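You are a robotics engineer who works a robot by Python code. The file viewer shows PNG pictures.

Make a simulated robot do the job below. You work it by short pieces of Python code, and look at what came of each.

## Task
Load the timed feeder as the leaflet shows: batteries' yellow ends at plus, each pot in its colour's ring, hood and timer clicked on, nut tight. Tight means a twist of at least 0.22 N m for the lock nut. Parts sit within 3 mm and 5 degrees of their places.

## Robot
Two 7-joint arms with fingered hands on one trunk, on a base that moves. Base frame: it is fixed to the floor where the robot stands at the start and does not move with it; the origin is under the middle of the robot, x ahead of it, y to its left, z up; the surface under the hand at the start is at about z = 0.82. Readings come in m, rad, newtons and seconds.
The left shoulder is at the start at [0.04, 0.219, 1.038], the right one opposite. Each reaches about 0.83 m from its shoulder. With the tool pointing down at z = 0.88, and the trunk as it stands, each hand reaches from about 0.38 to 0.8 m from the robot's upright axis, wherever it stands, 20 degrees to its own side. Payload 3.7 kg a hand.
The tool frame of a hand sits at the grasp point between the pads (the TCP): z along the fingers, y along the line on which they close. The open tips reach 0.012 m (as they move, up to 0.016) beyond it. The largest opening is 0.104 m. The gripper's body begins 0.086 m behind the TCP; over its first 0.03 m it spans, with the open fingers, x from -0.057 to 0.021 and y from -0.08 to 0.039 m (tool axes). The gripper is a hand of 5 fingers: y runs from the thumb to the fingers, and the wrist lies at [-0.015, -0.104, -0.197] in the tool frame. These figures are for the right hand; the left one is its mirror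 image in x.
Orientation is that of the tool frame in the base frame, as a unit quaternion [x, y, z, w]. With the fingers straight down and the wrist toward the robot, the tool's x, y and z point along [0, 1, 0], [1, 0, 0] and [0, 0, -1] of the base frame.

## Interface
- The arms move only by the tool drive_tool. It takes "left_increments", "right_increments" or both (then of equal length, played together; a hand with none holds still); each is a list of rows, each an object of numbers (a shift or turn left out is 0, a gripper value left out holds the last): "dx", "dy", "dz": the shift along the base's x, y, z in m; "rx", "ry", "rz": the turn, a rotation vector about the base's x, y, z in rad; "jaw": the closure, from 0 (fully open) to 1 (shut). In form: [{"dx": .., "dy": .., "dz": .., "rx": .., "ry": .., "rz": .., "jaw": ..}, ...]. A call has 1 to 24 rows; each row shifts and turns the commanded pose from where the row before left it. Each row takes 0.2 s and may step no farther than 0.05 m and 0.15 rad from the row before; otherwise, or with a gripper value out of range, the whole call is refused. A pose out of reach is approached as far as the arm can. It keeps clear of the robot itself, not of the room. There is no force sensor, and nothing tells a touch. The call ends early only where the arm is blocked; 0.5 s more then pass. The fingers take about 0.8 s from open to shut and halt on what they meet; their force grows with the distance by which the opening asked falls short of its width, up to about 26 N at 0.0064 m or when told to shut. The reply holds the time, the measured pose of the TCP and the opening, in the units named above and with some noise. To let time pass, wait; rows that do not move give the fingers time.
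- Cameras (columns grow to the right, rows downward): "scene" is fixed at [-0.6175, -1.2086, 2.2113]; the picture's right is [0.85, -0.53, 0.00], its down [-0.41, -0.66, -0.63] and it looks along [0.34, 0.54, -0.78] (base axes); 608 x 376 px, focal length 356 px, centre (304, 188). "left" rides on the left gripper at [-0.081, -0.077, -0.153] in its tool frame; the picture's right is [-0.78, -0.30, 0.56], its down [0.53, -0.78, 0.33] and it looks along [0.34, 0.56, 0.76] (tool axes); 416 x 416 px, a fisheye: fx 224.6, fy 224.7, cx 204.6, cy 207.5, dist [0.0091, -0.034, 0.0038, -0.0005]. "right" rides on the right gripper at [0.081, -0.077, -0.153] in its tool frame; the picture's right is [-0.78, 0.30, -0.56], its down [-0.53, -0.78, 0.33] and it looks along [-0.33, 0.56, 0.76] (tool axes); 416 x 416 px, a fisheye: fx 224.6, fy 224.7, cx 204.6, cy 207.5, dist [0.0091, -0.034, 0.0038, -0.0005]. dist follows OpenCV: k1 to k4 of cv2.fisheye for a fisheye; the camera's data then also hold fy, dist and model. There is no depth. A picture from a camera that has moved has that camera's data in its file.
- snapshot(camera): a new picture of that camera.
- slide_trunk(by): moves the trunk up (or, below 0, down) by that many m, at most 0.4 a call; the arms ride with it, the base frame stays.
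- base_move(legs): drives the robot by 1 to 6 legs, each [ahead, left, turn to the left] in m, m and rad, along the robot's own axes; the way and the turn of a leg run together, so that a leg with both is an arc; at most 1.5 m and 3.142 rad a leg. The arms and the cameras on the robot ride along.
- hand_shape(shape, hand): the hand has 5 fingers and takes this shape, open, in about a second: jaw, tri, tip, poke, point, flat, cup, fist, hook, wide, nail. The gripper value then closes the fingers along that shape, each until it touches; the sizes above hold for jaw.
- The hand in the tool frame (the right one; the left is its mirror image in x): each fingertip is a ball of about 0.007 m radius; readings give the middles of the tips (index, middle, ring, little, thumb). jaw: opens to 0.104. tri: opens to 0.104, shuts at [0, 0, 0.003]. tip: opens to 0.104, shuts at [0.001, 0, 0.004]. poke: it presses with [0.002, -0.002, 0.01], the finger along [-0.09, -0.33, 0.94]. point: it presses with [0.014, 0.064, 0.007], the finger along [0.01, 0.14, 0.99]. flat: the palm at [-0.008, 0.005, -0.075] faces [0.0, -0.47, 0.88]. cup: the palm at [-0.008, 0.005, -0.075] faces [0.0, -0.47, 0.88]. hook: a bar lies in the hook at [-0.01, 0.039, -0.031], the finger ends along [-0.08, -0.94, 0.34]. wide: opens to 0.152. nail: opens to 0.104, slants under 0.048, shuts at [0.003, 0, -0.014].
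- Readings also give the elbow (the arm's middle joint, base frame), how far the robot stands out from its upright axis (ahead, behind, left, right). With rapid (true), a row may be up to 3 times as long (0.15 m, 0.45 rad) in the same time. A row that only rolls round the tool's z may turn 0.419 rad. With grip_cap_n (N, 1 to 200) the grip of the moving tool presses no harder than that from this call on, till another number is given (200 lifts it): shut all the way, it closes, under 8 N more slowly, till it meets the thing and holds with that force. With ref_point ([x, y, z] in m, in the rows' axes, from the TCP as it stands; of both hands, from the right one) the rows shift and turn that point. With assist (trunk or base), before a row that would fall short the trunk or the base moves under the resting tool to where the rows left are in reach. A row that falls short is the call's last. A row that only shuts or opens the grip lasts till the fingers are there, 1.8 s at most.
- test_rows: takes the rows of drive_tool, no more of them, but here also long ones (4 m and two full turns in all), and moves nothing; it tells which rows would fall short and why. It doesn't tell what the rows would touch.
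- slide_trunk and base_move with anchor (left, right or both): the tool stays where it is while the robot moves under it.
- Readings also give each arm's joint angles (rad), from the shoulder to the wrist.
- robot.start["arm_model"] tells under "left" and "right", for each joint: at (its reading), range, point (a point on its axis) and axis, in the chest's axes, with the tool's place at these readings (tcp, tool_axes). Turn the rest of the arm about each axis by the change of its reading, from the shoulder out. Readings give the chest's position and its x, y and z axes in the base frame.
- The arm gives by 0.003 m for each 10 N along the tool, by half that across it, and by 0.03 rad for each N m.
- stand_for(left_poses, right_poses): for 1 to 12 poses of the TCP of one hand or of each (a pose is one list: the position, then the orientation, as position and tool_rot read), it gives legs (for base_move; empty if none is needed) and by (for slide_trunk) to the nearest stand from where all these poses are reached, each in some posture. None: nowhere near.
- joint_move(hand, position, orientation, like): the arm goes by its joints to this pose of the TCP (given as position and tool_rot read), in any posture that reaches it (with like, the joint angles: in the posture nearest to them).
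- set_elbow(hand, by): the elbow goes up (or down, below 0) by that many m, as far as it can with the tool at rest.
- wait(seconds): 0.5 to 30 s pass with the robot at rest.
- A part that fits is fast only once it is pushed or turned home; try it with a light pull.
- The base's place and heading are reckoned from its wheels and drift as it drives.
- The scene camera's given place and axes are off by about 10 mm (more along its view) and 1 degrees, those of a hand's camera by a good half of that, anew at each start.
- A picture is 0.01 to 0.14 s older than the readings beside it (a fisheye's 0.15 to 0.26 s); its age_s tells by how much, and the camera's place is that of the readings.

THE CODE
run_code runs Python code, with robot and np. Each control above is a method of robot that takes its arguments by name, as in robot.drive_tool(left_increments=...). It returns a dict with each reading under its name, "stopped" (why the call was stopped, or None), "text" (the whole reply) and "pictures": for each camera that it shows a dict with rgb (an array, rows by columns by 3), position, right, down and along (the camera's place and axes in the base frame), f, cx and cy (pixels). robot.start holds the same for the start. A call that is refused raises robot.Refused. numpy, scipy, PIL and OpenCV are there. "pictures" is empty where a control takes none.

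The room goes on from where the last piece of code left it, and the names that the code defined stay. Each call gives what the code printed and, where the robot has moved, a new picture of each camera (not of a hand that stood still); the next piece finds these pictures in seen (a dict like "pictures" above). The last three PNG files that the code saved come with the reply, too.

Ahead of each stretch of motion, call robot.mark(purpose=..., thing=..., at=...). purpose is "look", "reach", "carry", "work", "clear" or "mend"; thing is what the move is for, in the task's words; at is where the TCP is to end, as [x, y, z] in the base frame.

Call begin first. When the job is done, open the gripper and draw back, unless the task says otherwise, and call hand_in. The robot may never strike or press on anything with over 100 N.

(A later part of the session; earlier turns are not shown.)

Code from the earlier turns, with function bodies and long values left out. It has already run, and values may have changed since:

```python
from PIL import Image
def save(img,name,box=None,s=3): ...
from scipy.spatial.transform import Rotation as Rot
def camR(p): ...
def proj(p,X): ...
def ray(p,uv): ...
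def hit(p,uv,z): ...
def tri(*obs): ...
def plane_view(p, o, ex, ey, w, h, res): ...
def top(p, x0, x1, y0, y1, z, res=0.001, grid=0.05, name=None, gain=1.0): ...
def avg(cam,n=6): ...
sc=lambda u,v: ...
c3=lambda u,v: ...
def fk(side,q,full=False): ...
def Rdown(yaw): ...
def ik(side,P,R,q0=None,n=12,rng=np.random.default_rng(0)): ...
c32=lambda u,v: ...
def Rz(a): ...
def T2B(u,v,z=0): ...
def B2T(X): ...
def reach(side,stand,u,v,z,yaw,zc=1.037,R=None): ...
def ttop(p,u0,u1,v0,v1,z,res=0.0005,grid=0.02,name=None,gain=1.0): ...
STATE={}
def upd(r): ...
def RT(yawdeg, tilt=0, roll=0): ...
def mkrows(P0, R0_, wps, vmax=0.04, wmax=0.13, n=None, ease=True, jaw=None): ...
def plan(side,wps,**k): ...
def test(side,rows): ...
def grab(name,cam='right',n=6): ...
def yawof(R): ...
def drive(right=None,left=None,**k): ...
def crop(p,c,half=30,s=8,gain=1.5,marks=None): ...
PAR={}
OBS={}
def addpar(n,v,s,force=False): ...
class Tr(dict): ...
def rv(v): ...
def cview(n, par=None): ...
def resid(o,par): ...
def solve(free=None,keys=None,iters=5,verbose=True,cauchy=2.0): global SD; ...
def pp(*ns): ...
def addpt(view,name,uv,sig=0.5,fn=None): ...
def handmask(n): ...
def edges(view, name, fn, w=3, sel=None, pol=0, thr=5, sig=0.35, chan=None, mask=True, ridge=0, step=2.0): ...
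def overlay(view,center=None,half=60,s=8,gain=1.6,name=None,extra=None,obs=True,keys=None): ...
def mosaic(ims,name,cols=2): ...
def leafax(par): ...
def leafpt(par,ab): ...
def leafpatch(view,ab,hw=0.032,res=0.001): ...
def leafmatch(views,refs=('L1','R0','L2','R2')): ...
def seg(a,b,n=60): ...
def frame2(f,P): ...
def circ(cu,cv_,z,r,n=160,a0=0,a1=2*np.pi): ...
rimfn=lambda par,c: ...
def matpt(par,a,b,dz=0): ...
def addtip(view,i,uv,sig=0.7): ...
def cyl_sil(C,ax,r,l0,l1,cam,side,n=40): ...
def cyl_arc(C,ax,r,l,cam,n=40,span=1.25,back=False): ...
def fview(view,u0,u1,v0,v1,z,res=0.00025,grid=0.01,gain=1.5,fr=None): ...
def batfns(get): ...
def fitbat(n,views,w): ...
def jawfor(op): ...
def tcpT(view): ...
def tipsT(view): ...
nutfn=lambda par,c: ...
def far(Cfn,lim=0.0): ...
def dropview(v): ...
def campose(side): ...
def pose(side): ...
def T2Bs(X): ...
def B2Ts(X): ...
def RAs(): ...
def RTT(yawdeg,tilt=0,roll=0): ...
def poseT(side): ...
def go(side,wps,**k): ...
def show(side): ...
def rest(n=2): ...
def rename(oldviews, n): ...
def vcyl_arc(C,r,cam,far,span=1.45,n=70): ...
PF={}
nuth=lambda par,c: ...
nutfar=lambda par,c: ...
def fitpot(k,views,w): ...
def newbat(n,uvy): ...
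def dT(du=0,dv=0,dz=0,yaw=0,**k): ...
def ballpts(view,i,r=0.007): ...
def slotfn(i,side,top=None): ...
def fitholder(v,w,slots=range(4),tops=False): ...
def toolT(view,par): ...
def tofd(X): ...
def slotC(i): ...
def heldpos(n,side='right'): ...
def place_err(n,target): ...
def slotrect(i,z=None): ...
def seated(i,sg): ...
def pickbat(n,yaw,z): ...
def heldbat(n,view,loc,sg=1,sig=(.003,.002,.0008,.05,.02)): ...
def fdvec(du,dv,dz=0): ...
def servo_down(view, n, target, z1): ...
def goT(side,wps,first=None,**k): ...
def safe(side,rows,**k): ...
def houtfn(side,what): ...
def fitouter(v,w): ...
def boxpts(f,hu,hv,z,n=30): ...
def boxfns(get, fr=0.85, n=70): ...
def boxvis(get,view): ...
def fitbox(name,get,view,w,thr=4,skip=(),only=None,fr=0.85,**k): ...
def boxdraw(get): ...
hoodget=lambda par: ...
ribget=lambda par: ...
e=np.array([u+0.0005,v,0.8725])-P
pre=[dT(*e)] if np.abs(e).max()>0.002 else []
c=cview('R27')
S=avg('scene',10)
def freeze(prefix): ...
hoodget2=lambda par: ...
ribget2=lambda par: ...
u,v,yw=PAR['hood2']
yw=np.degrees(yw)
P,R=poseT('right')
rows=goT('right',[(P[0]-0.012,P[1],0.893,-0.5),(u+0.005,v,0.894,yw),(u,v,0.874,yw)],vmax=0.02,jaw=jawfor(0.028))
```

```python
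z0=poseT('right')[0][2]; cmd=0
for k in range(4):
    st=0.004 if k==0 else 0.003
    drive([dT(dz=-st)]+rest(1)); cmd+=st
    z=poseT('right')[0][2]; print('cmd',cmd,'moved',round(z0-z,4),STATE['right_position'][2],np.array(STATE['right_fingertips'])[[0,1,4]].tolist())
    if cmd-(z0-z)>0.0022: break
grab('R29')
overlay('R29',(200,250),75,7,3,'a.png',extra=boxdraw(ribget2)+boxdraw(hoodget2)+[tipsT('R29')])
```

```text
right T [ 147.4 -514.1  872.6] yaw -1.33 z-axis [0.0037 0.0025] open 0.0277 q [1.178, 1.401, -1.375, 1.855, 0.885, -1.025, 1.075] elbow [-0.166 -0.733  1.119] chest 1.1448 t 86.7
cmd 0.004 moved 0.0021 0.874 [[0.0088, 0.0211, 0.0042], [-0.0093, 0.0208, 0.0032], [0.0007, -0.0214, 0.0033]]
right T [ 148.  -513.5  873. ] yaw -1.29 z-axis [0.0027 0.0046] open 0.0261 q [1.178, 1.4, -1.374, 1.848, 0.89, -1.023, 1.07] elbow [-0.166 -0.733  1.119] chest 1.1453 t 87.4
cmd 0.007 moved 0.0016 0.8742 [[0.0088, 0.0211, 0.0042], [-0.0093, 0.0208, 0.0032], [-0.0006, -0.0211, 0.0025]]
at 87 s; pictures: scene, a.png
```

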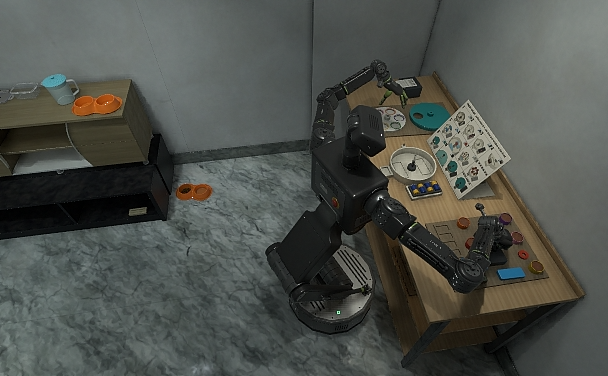

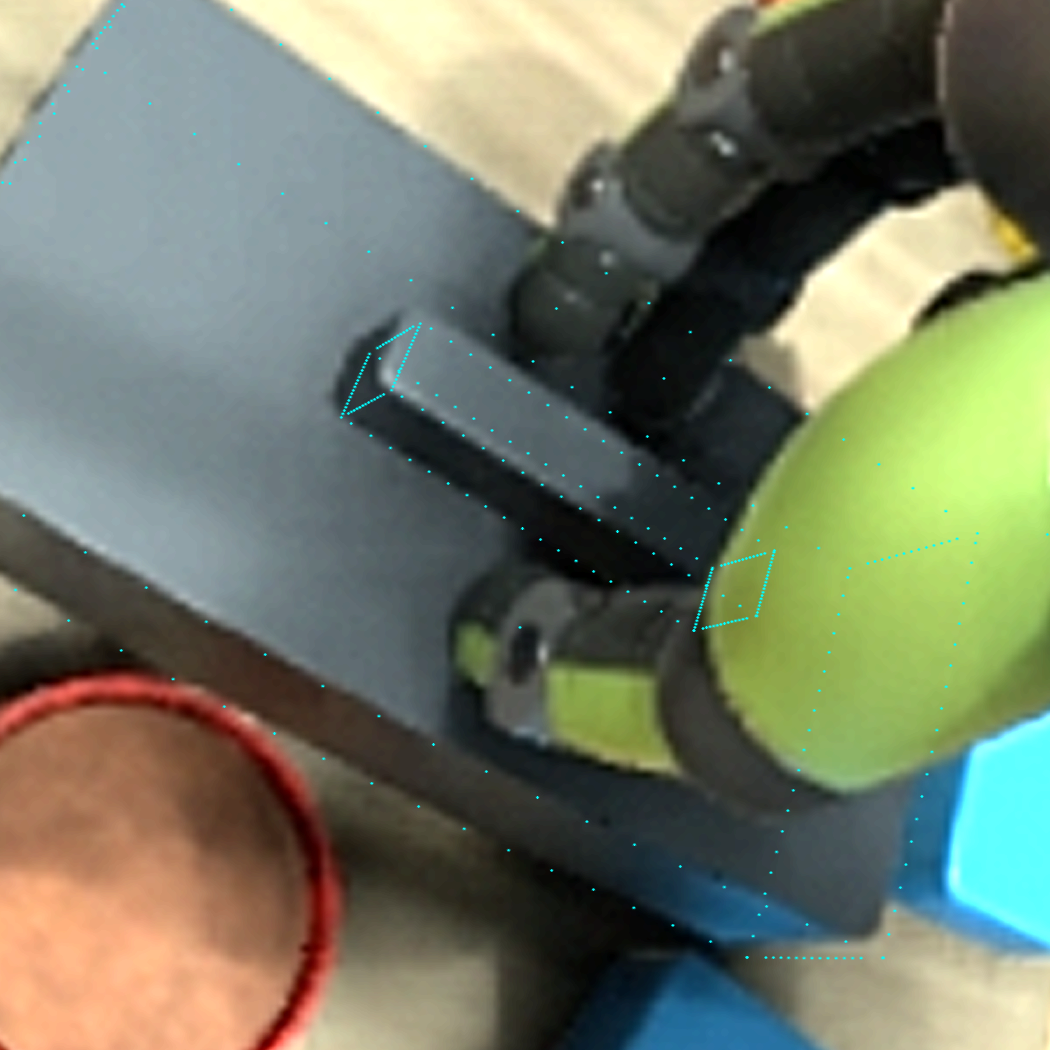

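```python
drive([dT(dz=0.0055),{'jaw':jawfor(0.015)}]+rest(1),grip_cap_n=8); print(np.array(STATE['right_fingertips'])[[0,1,4]].tolist())
grab('R30')
drive([{'jaw':jawfor(0.009)}]+rest(1),grip_cap_n=8); print(np.array(STATE['right_fingertips'])[[0,1,4]].tolist())
grab('R31')
mosaic([overlay(v,(200,250),55,6,3,extra=boxdraw(ribget2)+boxdraw(hoodget2)+[tipsT(v)]) for v in('R30','R31')],'a.png')
```

```text
right T [ 147.3 -515.4  873.4] yaw -1.41 z-axis [0.0021 0.0018] open 0.0179 q [1.178, 1.401, -1.37, 1.855, 0.888, -1.03, 1.072] elbow [-0.166 -0.733  1.119] chest 1.1446 t 88.5
[[0.0089, 0.0128, 0.0032], [-0.0091, 0.0141, 0.0024], [0.0014, -0.0153, 0.0023]]
right T [ 147.4 -515.4  873.7] yaw -1.42 z-axis [0.0027 0.0018] open 0.0131 q [1.18, 1.401, -1.37, 1.855, 0.888, -1.03, 1.072] elbow [-0.166 -0.733  1.119] chest 1.1446 t 89.4
[[0.0094, 0.0113, 0.0029], [-0.0081, 0.0118, 0.0027], [0.0013, -0.0114, 0.0012]]
at 89 s; pictures: scene, right, a.png
```

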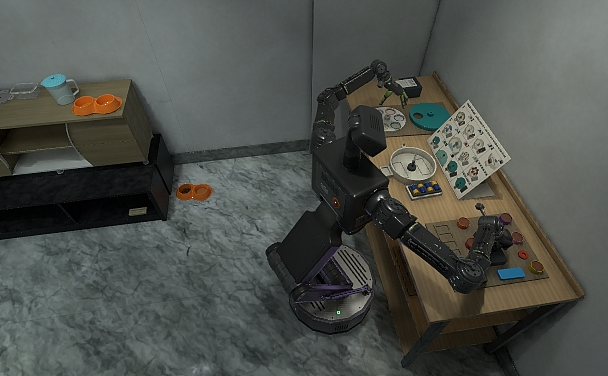

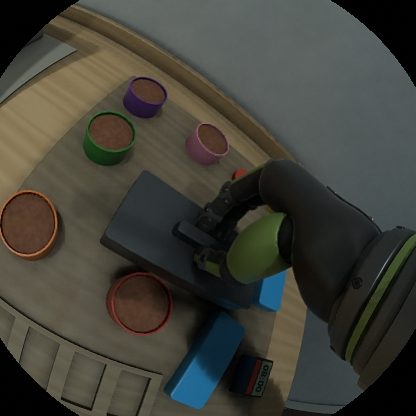

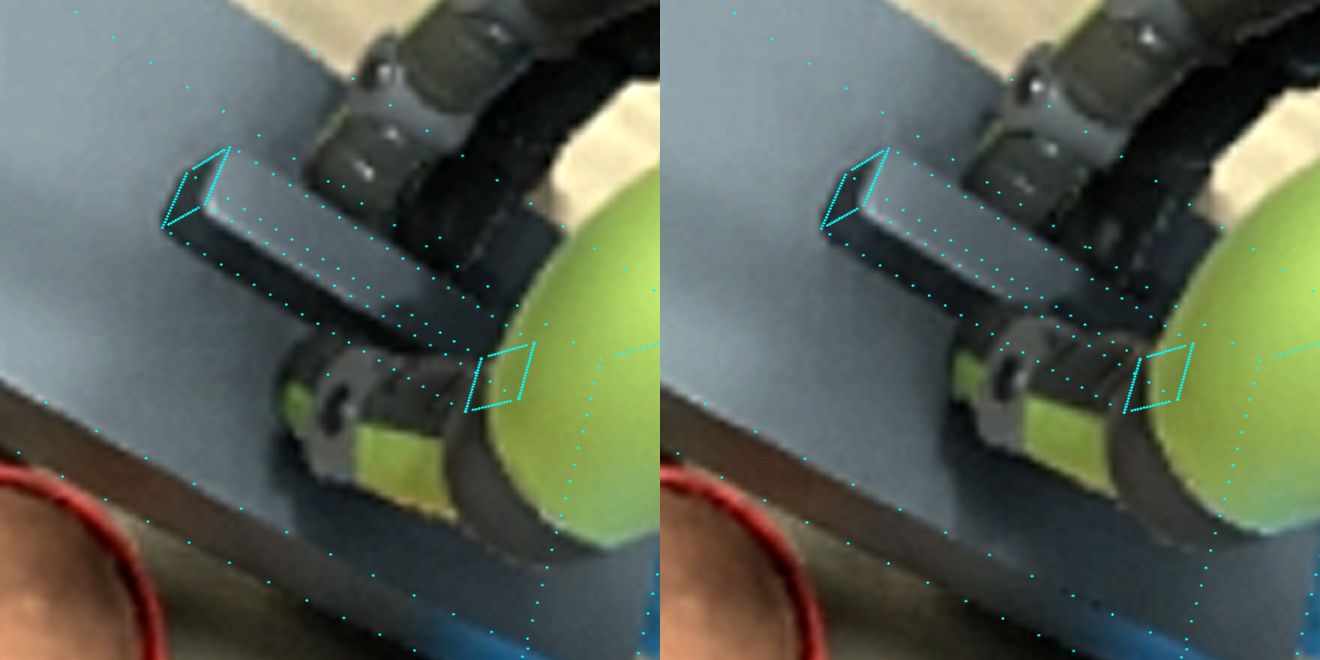

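```python
robot.mark(purpose="carry",thing="hood",at=list(T2B(-0.011,-0.163,0.885)))
drive([dT(dz=0.004),dT(dz=0.006),dT(dz=0.008)]+rest(2)); print(np.array(STATE['right_fingertips'])[[0,1,4]].tolist())
grab('R32')
P1,R1_=tcpT('R31'); C,Rh,_,_,_=hoodget2(PAR)
locC=(C-P1)@R1_; locR=R1_.T@Rh; print(locC)
def heldbox(n,view,locC,locR,dims,sig=(.003,.003,.002,.06,.06,.04)):
    addpar(n,np.r_[locC,0,0,0],sig,force=True); cview(view)
    def get(par):
        P,R=toolT(view,par); h=par[n]; return (P+R@h[:3],R@rv(h[3:])@locR)+tuple(dims(par))
    return get
hdims=lambda par:(par['hdim'][0],par['hdim'][1],par['hdim'][2]-par['hdim'][3])
g=heldbox('hh1','R32',locC,locR,hdims)
overlay('R32',(190,250),100,5,3,'a.png',extra=boxdraw(g)+[tipsT('R32')])
```

```text
right T [ 146.6 -515.1  892.4] yaw -1.35 z-axis [0.0016 0.0024] open 0.0122 q [1.204, 1.412, -1.344, 1.869, 0.923, -1.07, 1.042] elbow [-0.169 -0.734  1.124] chest 1.1446 t 90.5
[[0.0077, 0.0113, 0.0031], [-0.0089, 0.0112, 0.0024], [0.0013, -0.0114, 0.0012]]
[5.06174165e-05 3.60551945e-04 1.23036727e-02]
at 91 s; pictures: scene, right, a.png
```

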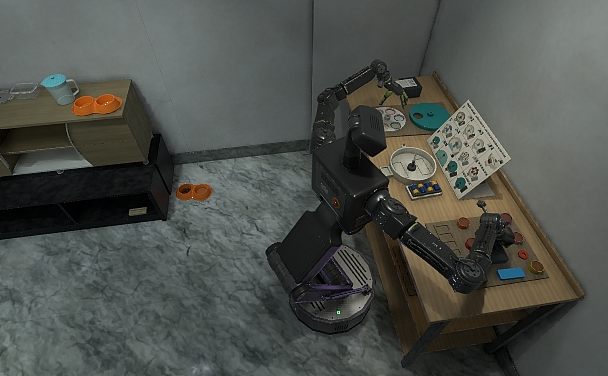

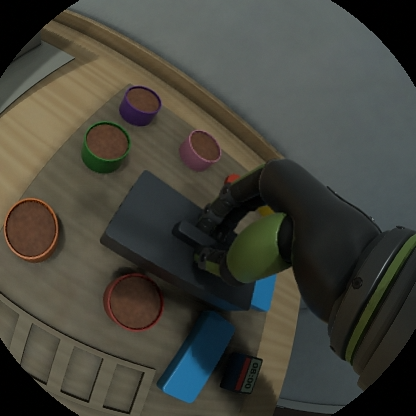

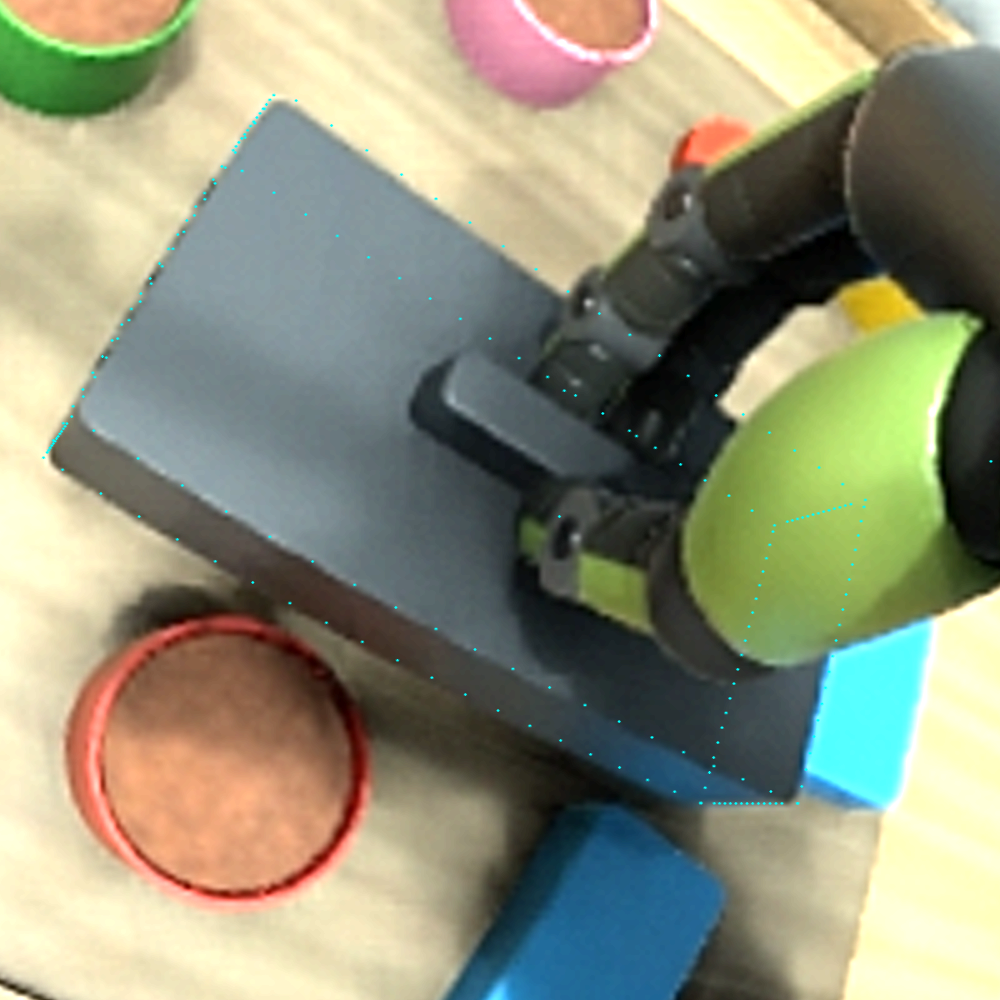

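```python
HC=frame2(PAR['fd'],[0,PAR['hold'][0],0]); fy=np.degrees(PAR['fd'][2]); print(HC,fy)
P,R=poseT('right')
rows=goT('right',[(P[0],P[1]+0.005,0.918,0),(0.07,-0.36,0.932,42),(HC[0]+0.005,HC[1]-0.03,0.928,88),(HC[0],HC[1]-0.001,0.917,90+fy)],vmax=0.03,wmax=0.11)
safe('right',rows+rest(2)); print(np.array(STATE['right_fingertips'])[[0,1,4]].tolist())
grab('R33'); grab('L5','left')
g=heldbox('hh2','R33',locC,locR,hdims); c=cview('R33')
overlay('R33',(185,235),115,5,2,'a.png',extra=boxdraw(g)+[tipsT('R33')]+[houtfn(s,'frame')(PAR,c) for s in (1,3)])
```

```text
[-0.01118839 -0.16271188  0.        ] 3.420960064608149
right T [ -14.  -163.6  917.3] yaw 93.18 z-axis [0.0011 0.0017] open 0.0088 q [1.337, 0.721, -1.367, 1.817, 1.527, -1.019, -0.197] elbow [-0.049 -0.558  1.091] chest 1.1473 t 95.7
[[0.0069, 0.0101, 0.0033], [-0.0078, 0.0111, 0.0036], [-0.0003, -0.0121, 0.0015]]
at 96 s; pictures: scene, right, a.png
```

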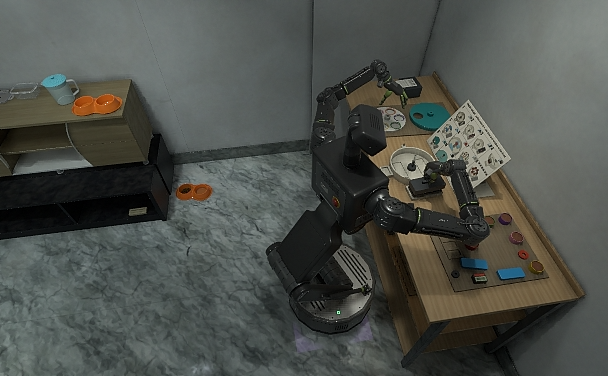

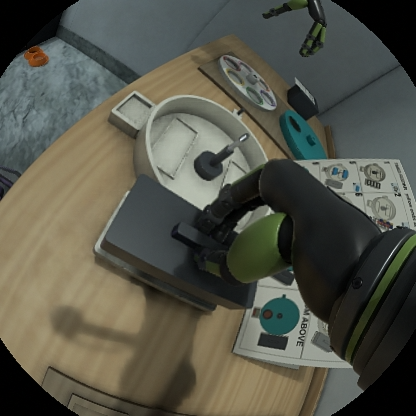

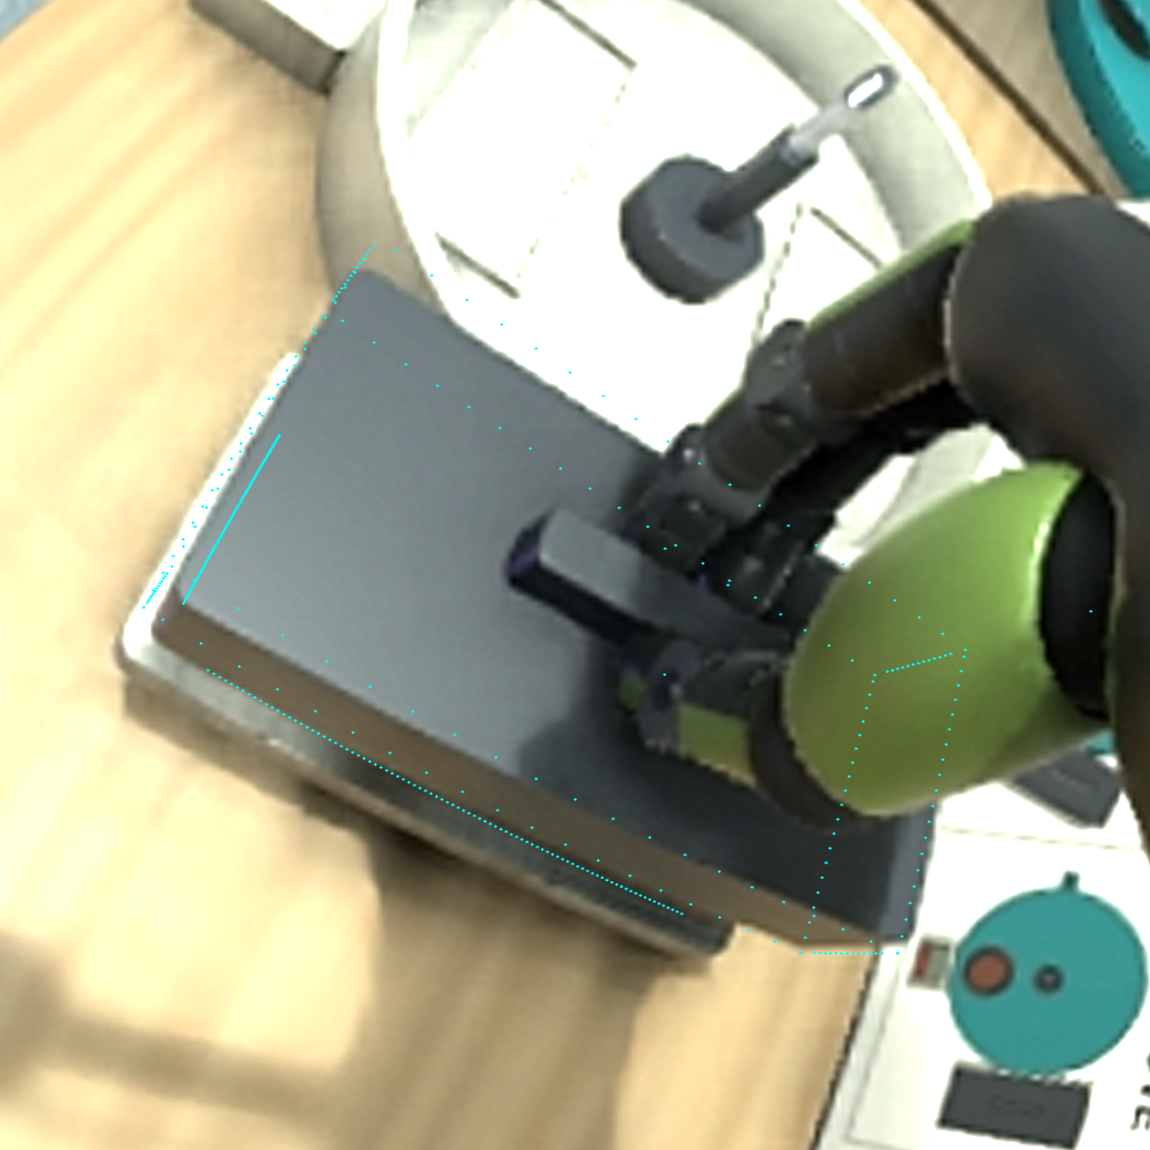

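```python
def fitheld_hood(view,n,init=None):
    g=heldbox(n,view,locC,locR,hdims,sig=(.003,.002,.002,.1,.1,.1))
    if init is not None: PAR[n][:]=init
    gr=lambda par:(lambda C,R,a,b,h:(C+R[:,2]*(par['rib'][2]-par['hdim'][2]),R,0.0058,0.0298,par['rib'][2]-par['hdim'][2]))(*g(par))
    for w in (7,5,3,2,1.5):
        F=boxfns(g)
        for e,sel in (('t0',np.arange(70)>45),('t1',None),('b1',None),('t2',None),('t3',np.arange(70)<20)):
            if e=='t3': sel=np.arange(70)>52
            edges(view,n+e,F[e],w=w if e not in('b1','t1') else min(w,3.5),thr=4,step=2,sel=sel,mask=(e!='t3'))
        solve(free=lambda m:m==n,verbose=False)
    for w in (2,1.5):
        edges(view,'rim',rimfn,w=w,ridge=1,thr=8,sel=lambda X,c:(X[:,1]>-0.09)&(X[:,0]<0.06)); leafmatch([view])
        solve(free=lambda m:m in(n,'vn_'+view),verbose=False)
    pp(n,'vn_'+view); return g,gr
g,gr=fitheld_hood('R33','hh2')
def hoodrep(g):
    C,R,a,b,h=g(PAR); Bc=C-R[:,2]*h
    Rf=rv([0,0,PAR['fd'][2]+np.pi/2]); dR=Rot.from_matrix(Rf@R.T).as_rotvec()
    print('bottom centre - holder',((tofd(Bc)-[0,PAR['hold'][0],0])*1000).round(1).tolist(),'turn needed (table axes, deg)',np.degrees(dR).round(2))
    return Bc,dR
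Bc,dR=hoodrep(g)
overlay('R33',(185,235),115,5,2,'a.png',extra=boxdraw(gr)+[tipsT('R33')])
overlay('L5',tuple(g(PAR)[0]),60,8,1.6,'b.png',extra=boxdraw(g)+[rimfn(PAR,None)])
```

```text
hh2 [ -0.2  -0.4  14.3  28.5 -25.2 -29. ] +- [ 0.1  0.2  0.6  3.  10.7  3. ]
vn_R33 [ 0.2  0.4  0.4 -2.1  0.2  0.2] +- [0.2 0.2 0.2 0.7 0.6 0.7]
bottom centre - holder [-1.0, -2.4, 872.3] turn needed (table axes, deg) [ 1.68  1.76 -1.09]
at 96 s; pictures: a.png, b.png
```

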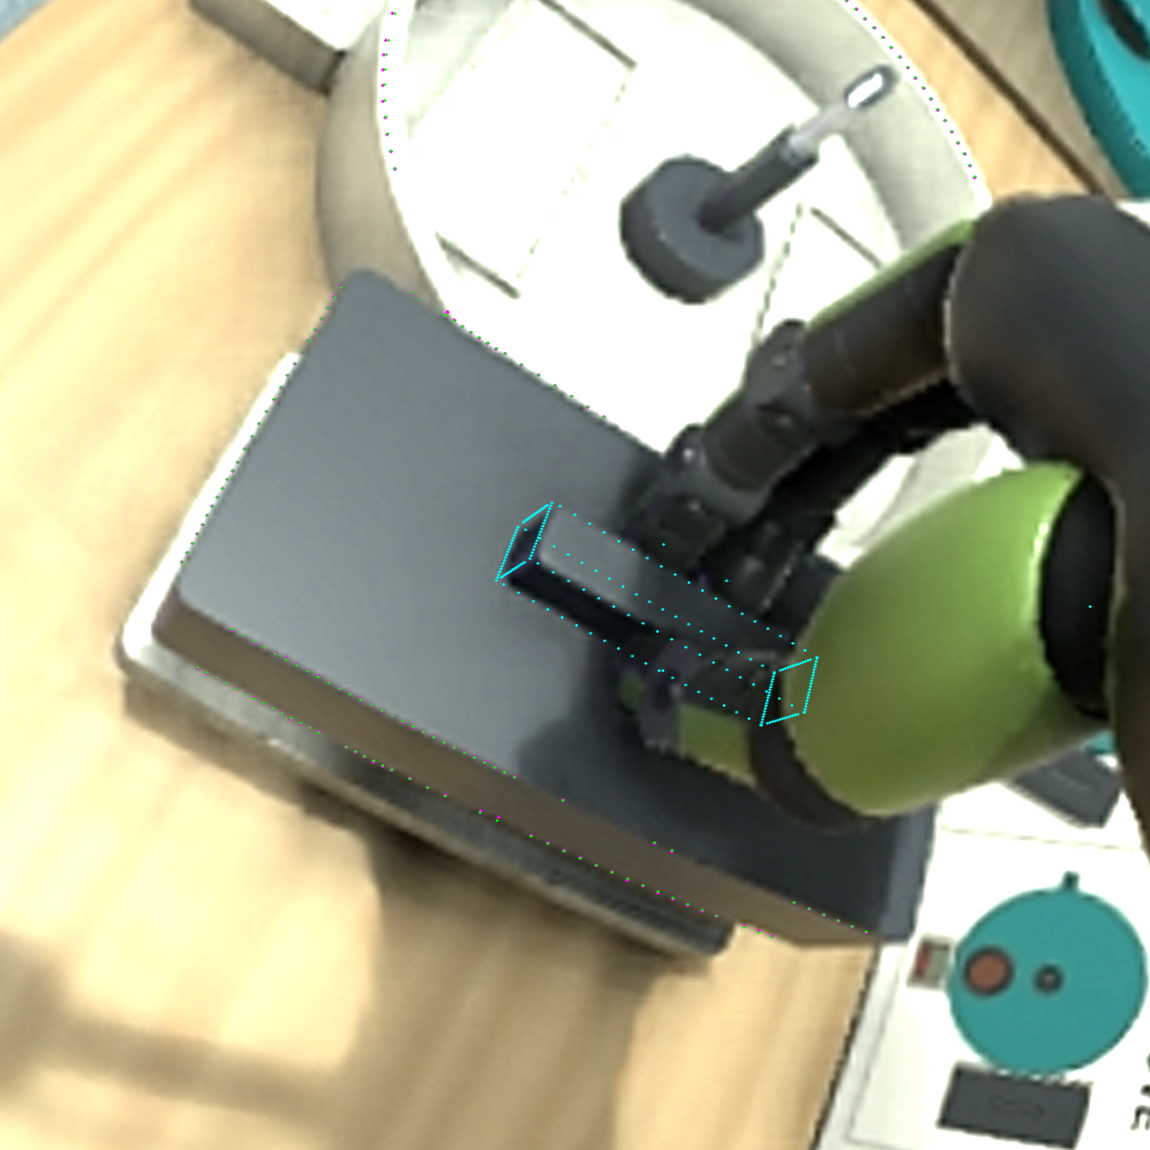

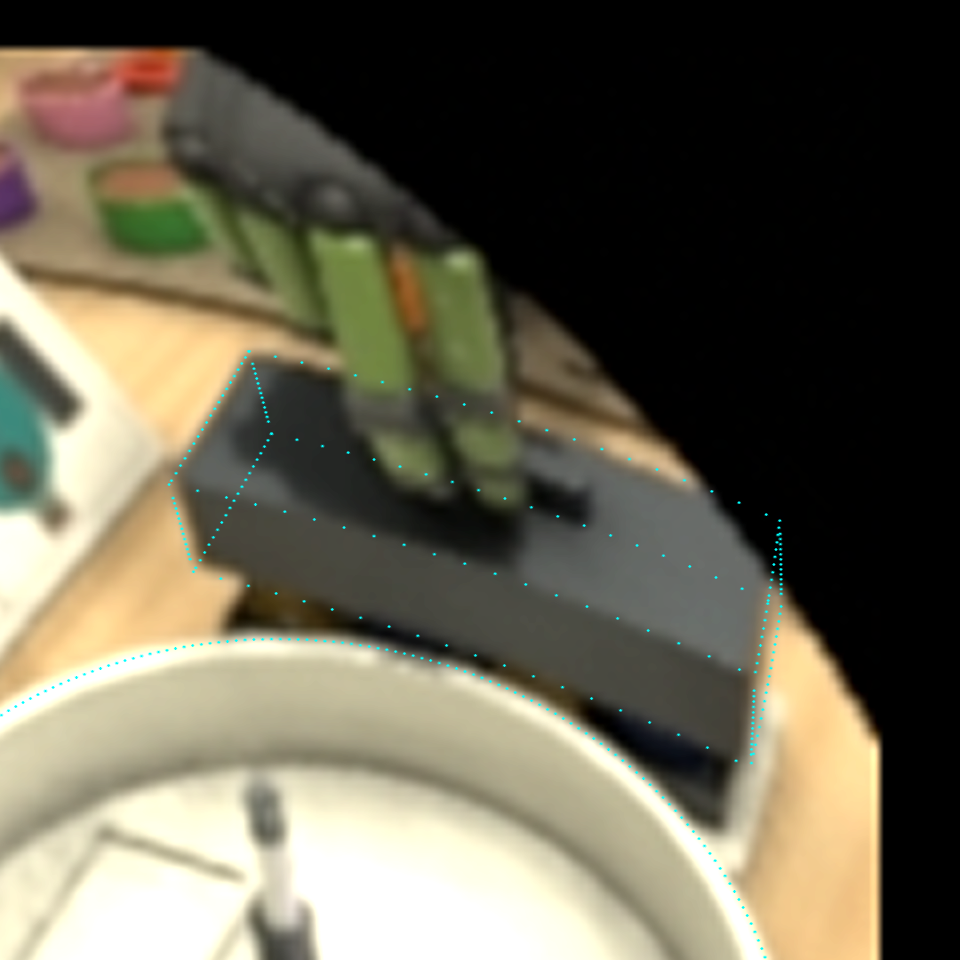

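```python
def move_part(view,Bc,dR,target,n=2,frac=1.0,side='right',restn=2,**k):
    P,R=toolT(view,PAR); Rr=rv(dR*frac); Pn=target+Rr@(P-Bc); d=Pn-P
    w=RAs()@(dR*frac); dB=RAs()@d
    return [dict(dx=float(dB[0]/n),dy=float(dB[1]/n),dz=float(dB[2]/n),rx=float(w[0]/n),ry=float(w[1]/n),rz=float(w[2]/n)) for i in range(n)]
tg=HC+fdvec(0,-0.0003); tg[2]=0.868
rows=move_part('R33',Bc,dR,tg,1)+[dT(dz=-0.005),dT(dz=-0.004)]
drive(rows+rest(2)); print(np.array(STATE['right_fingertips'])[[0,1,4]].tolist())
grab('R34'); grab('L6','left')
g,gr=fitheld_hood('R34','hh3',PAR['hh2']); Bc,dR=hoodrep(g); c=cview('R34')
overlay('R34',(185,235),115,5,2,'a.png',extra=boxdraw(gr)+[tipsT('R34')]+[houtfn(s,'frame')(PAR,c) for s in (1,3)])
overlay('L6',tuple(g(PAR)[0]),60,8,1.6,'b.png',extra=boxdraw(g)+[rimfn(PAR,None)])
```

```text
right T [  -8.5 -164.3  903. ] yaw 91.82 z-axis [-0.0298  0.0244] open 0.0062 q [1.295, 0.728, -1.361, 1.791, 1.539, -0.983, -0.218] elbow [-0.049 -0.56   1.082] chest 1.1473 t 97.2
[[0.0083, 0.0108, 0.0049], [-0.0095, 0.0109, 0.004], [0.0002, -0.0134, 0.004]]
hh3 [  0.7  -0.8  14.7  -4.2 -12.6 -21.9] +- [ 0.1  0.2  0.6  3.  12.   3.2]
vn_R34 [-0.1 -0.2 -0.   0.9 -1.   0.1] +- [0.2 0.2 0.2 0.7 0.6 0.7]
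bottom centre - holder [0.5, -1.0, 857.9] turn needed (table axes, deg) [-1.53 -0.95  0.55]
at 97 s; pictures: scene, right, a.png, b.png
```

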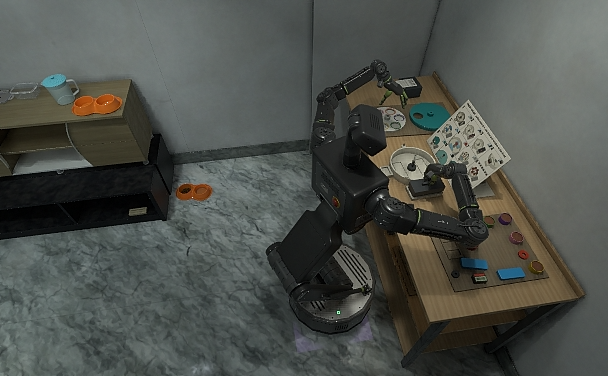

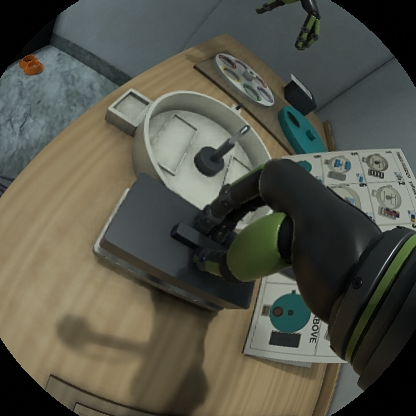

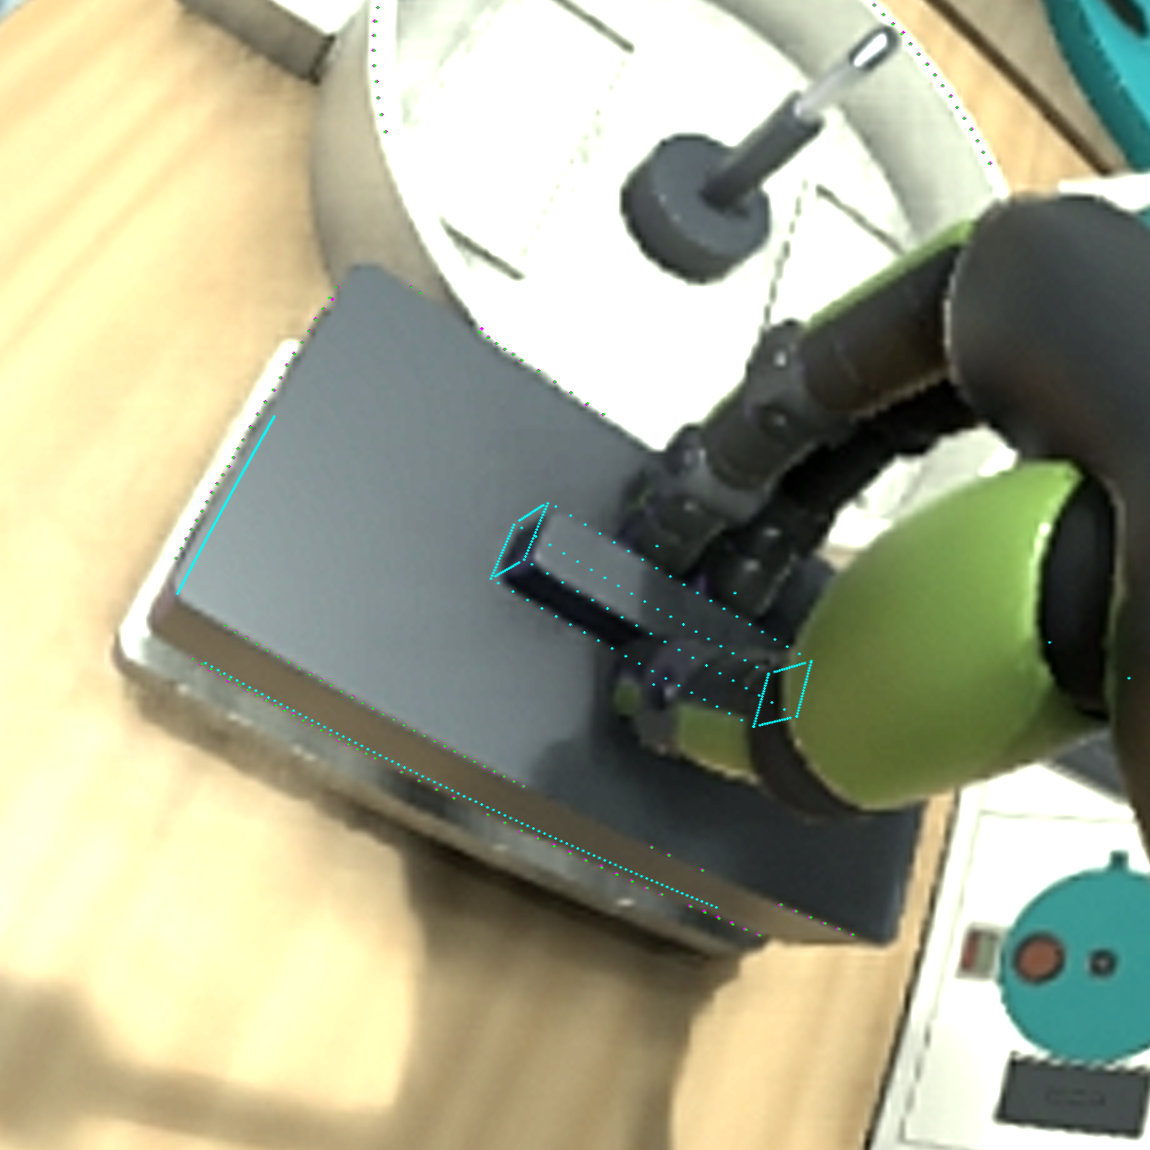

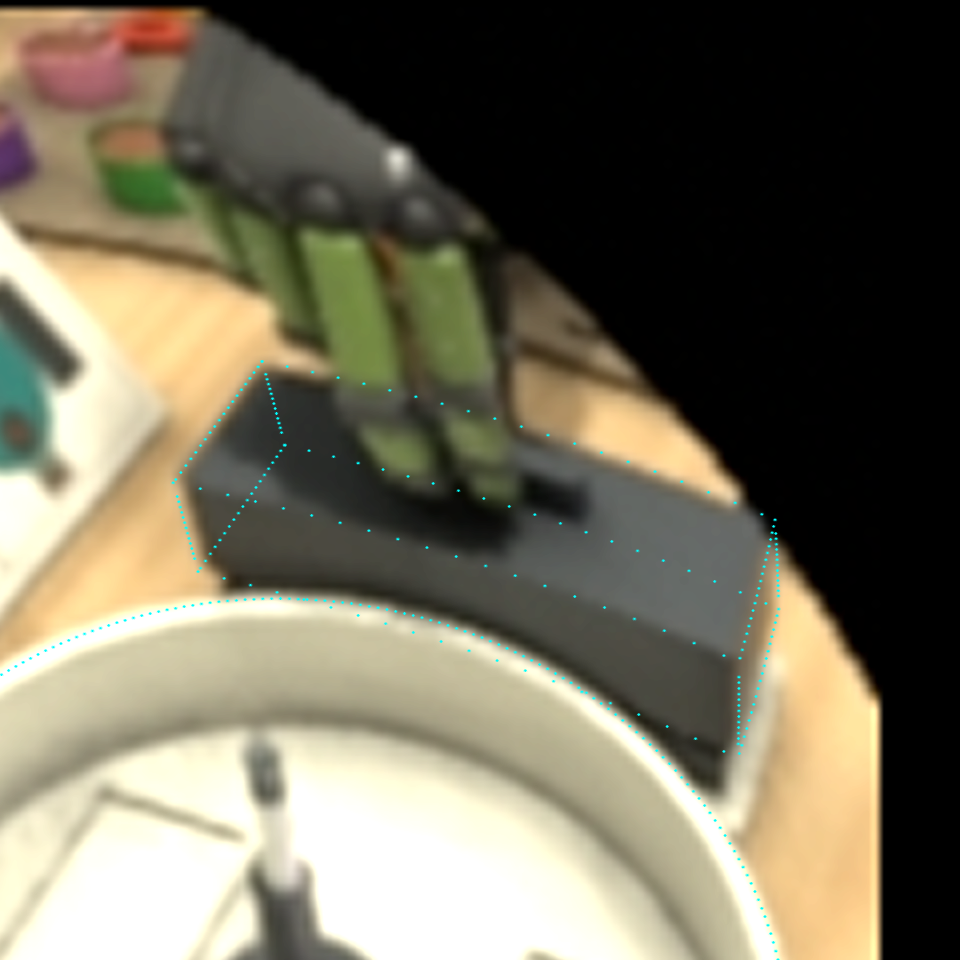

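```python
tg=HC+fdvec(0,-0.0002); tg[2]=0.856
rows=move_part('R34',Bc,dR,tg,1,frac=0.6)+[dT(dz=-0.004),dT(dz=-0.004),dT(dz=-0.004)]
drive(rows+rest(2)); print(np.array(STATE['right_fingertips'])[[0,1,4]].tolist())
grab('R35'); grab('L7','left')
g,gr=fitheld_hood('R35','hh4',PAR['hh3']); Bc,dR=hoodrep(g); c=cview('R35')
seatget=lambda par:(HC+[0,0,par['hout'][2]+0.0304],rv([0,0,par['fd'][2]+np.pi/2]))+hdims(par)
overlay('R35',(185,235),115,5,2,'a.png',extra=boxdraw(seatget)+[tipsT('R35')])
overlay('L7',tuple(g(PAR)[0]),60,8,1.6,'b.png',extra=boxdraw(seatget)+[rimfn(PAR,None)])
```

```text
right T [  -9.9 -162.3  888.5] yaw 92.52 z-axis [-0.0171  0.0097] open 0.009 q [1.276, 0.712, -1.377, 1.782, 1.503, -0.97, -0.222] elbow [-0.052 -0.558  1.078] chest 1.1473 t 98.9
[[0.0092, 0.0108, 0.004], [-0.0085, 0.0113, 0.0042], [0.0006, -0.0129, 0.0029]]
hh4 [  0.9  -0.6  14.    6.8 -25.7 -19. ] +- [ 0.1  0.2  0.6  3.  11.7  3.1]
vn_R35 [ 0.3 -0.1  0.1  0.2  0.3  0.9] +- [0.2 0.2 0.2 0.7 0.6 0.7]
bottom centre - holder [0.8, 0.2, 844.2] turn needed (table axes, deg) [-0.14  0.61  0.11]
at 99 s; pictures: scene, right, a.png, b.png
```

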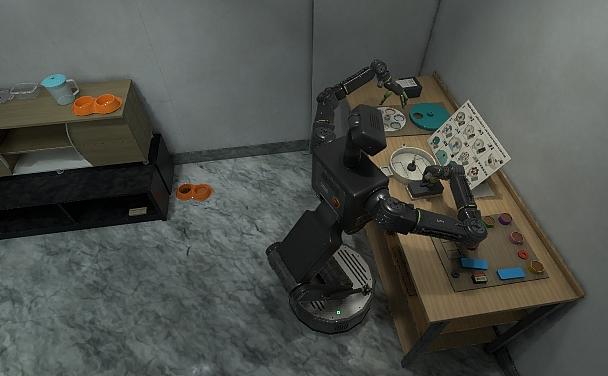

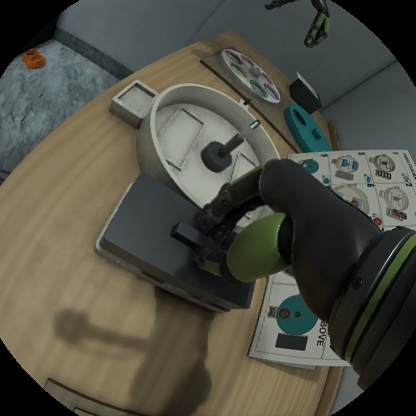

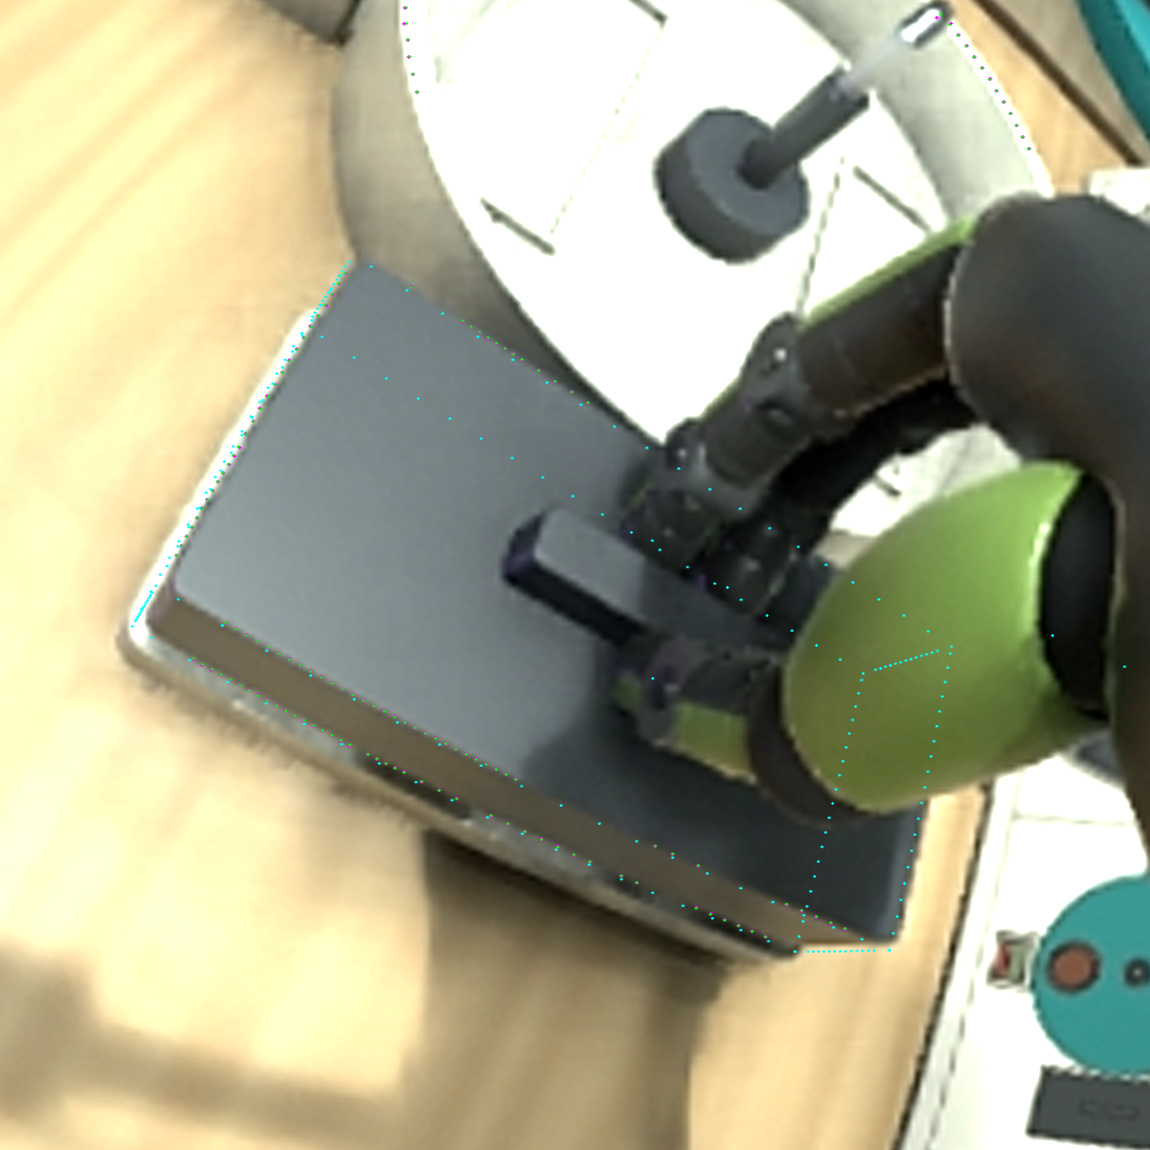

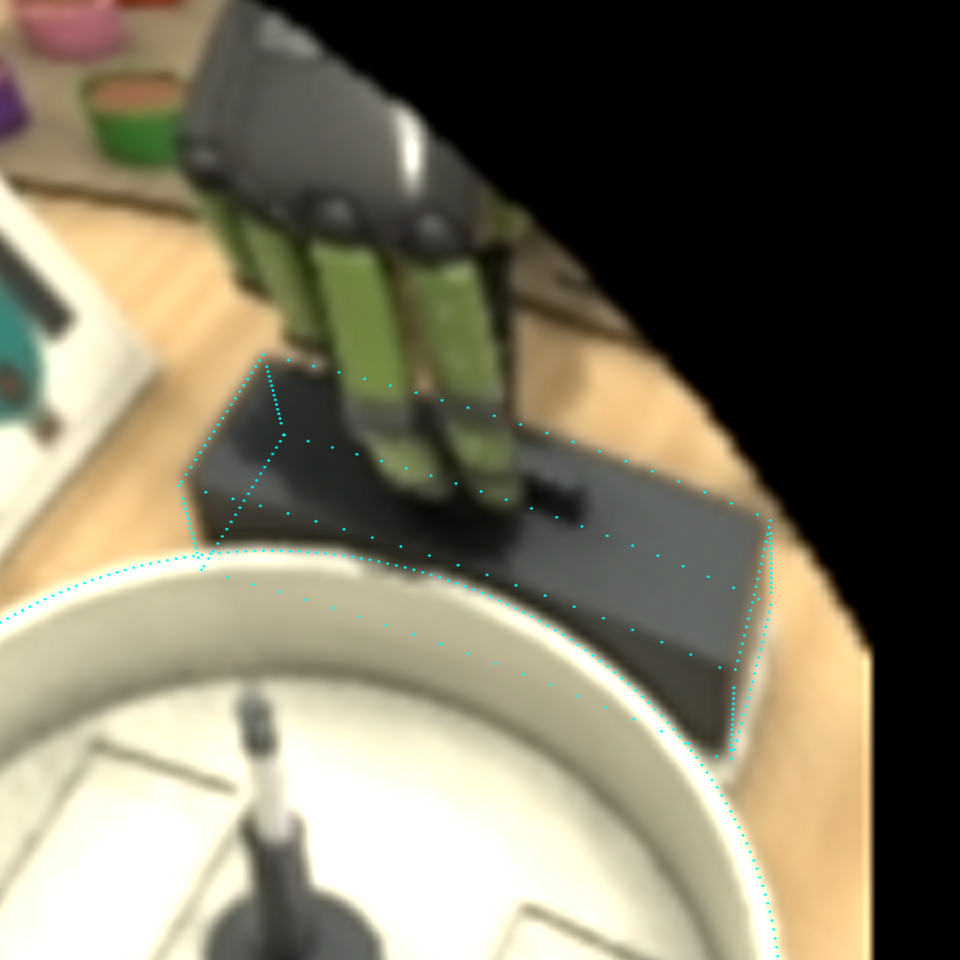

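```python
robot.mark(purpose="work",thing="hood",at=list(T2B(HC[0],HC[1],0.885)))
def hoodfit(view,init=None):
    n='hs_'+view; addpar(n,[0,0,0.8735,0,0,0],[.002,.002,.005,.01,.01,.01],force=True)
    g=lambda par:(HC+fdvec(*par[n][:3]),rv(par[n][3:])@rv([0,0,par['fd'][2]+np.pi/2]))+hdims(par)
    F=boxfns(g)
    for w in (3,2,1.5):
        for e,sel in (('t0',np.arange(70)>45),('t1',None),('t2',None),('t3',np.arange(70)>52)):
            edges(view,n+e,F[e],w=w,thr=4,step=2,sel=sel,mask=(e!='t3'))
        edges(view,'rim',rimfn,w=2,ridge=1,thr=8,sel=lambda X,c:(X[:,1]>-0.09)&(X[:,0]<0.06)); leafmatch([view])
        solve(free=lambda m:m in(n,'vn_'+view),verbose=False)
    pp(n); return g
hoodfit('R35')
for k,st in enumerate((0.004,0.004,0.003)):
    drive([dT(dz=-st/2),dT(dz=-st/2)]+rest(2)); print(np.array(STATE['right_fingertips'])[[0,1,4]].tolist())
    grab('R36_%d'%k); grab('L8_%d'%k,'left'); hoodfit('R36_%d'%k)
mosaic([overlay(v,tuple(HC+[0,0,0.86]),40,8,1.8,extra=boxdraw(seatget)) for v in('L7','L8_0','L8_1','L8_2')],'b.png')
overlay('R36_2',(185,235),115,5,2,'a.png',extra=boxdraw(seatget))
```

```text
hs_R35 [ 5.000e-01  1.000e-01  8.743e+02  4.000e-01 -3.000e+00 -1.000e+00] +- [0.2 0.4 1.  9.7 7.6 2.5]
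right T [  -9.6 -161.9  886.1] yaw 92.51 z-axis [-0.0166  0.01  ] open 0.0081 q [1.271, 0.712, -1.379, 1.778, 1.501, -0.967, -0.227] elbow [-0.048 -0.555  1.075] chest 1.1473 t 100.2
[[0.0092, 0.0108, 0.004], [-0.0085, 0.0113, 0.0042], [0.0006, -0.0129, 0.0029]]
hs_R36_0 [ 1.000e+00  2.000e-01  8.725e+02 -3.000e-01 -2.300e+00 -4.600e+00] +- [0.2 0.4 1.  9.7 7.5 2.5]
right T [ -10.  -162.2  883. ] yaw 92.39 z-axis [-0.0175  0.0114] open 0.0083 q [1.265, 0.712, -1.379, 1.775, 1.499, -0.962, -0.232] elbow [-0.049 -0.557  1.076] chest 1.1471 t 101.5
[[0.0092, 0.0108, 0.004], [-0.0094, 0.0115, 0.0033], [-0.0005, -0.0132, 0.0034]]
hs_R36_1 [ 5.000e-01  1.200e+00  8.704e+02 -2.300e+00  8.000e-01 -5.100e+00] +- [0.2 0.5 1.  9.7 7.3 2.5]
right T [  -8.9 -161.8  883. ] yaw 92.36 z-axis [-0.0164  0.01  ] open 0.0073 q [1.265, 0.707, -1.379, 1.77, 1.497, -0.962, -0.232] elbow [-0.049 -0.559  1.075] chest 1.1464 t 102.7
[[0.0092, 0.0108, 0.004], [-0.0094, 0.0115, 0.0033], [0.0009, -0.0131, 0.0029]]
hs_R36_2 [ 8.000e-01  1.000e+00  8.706e+02 -1.900e+00 -2.000e-01 -4.800e+00] +- [0.2 0.4 1.  9.7 7.4 2.5]
at 103 s; pictures: scene, right, b.png, a.png
```

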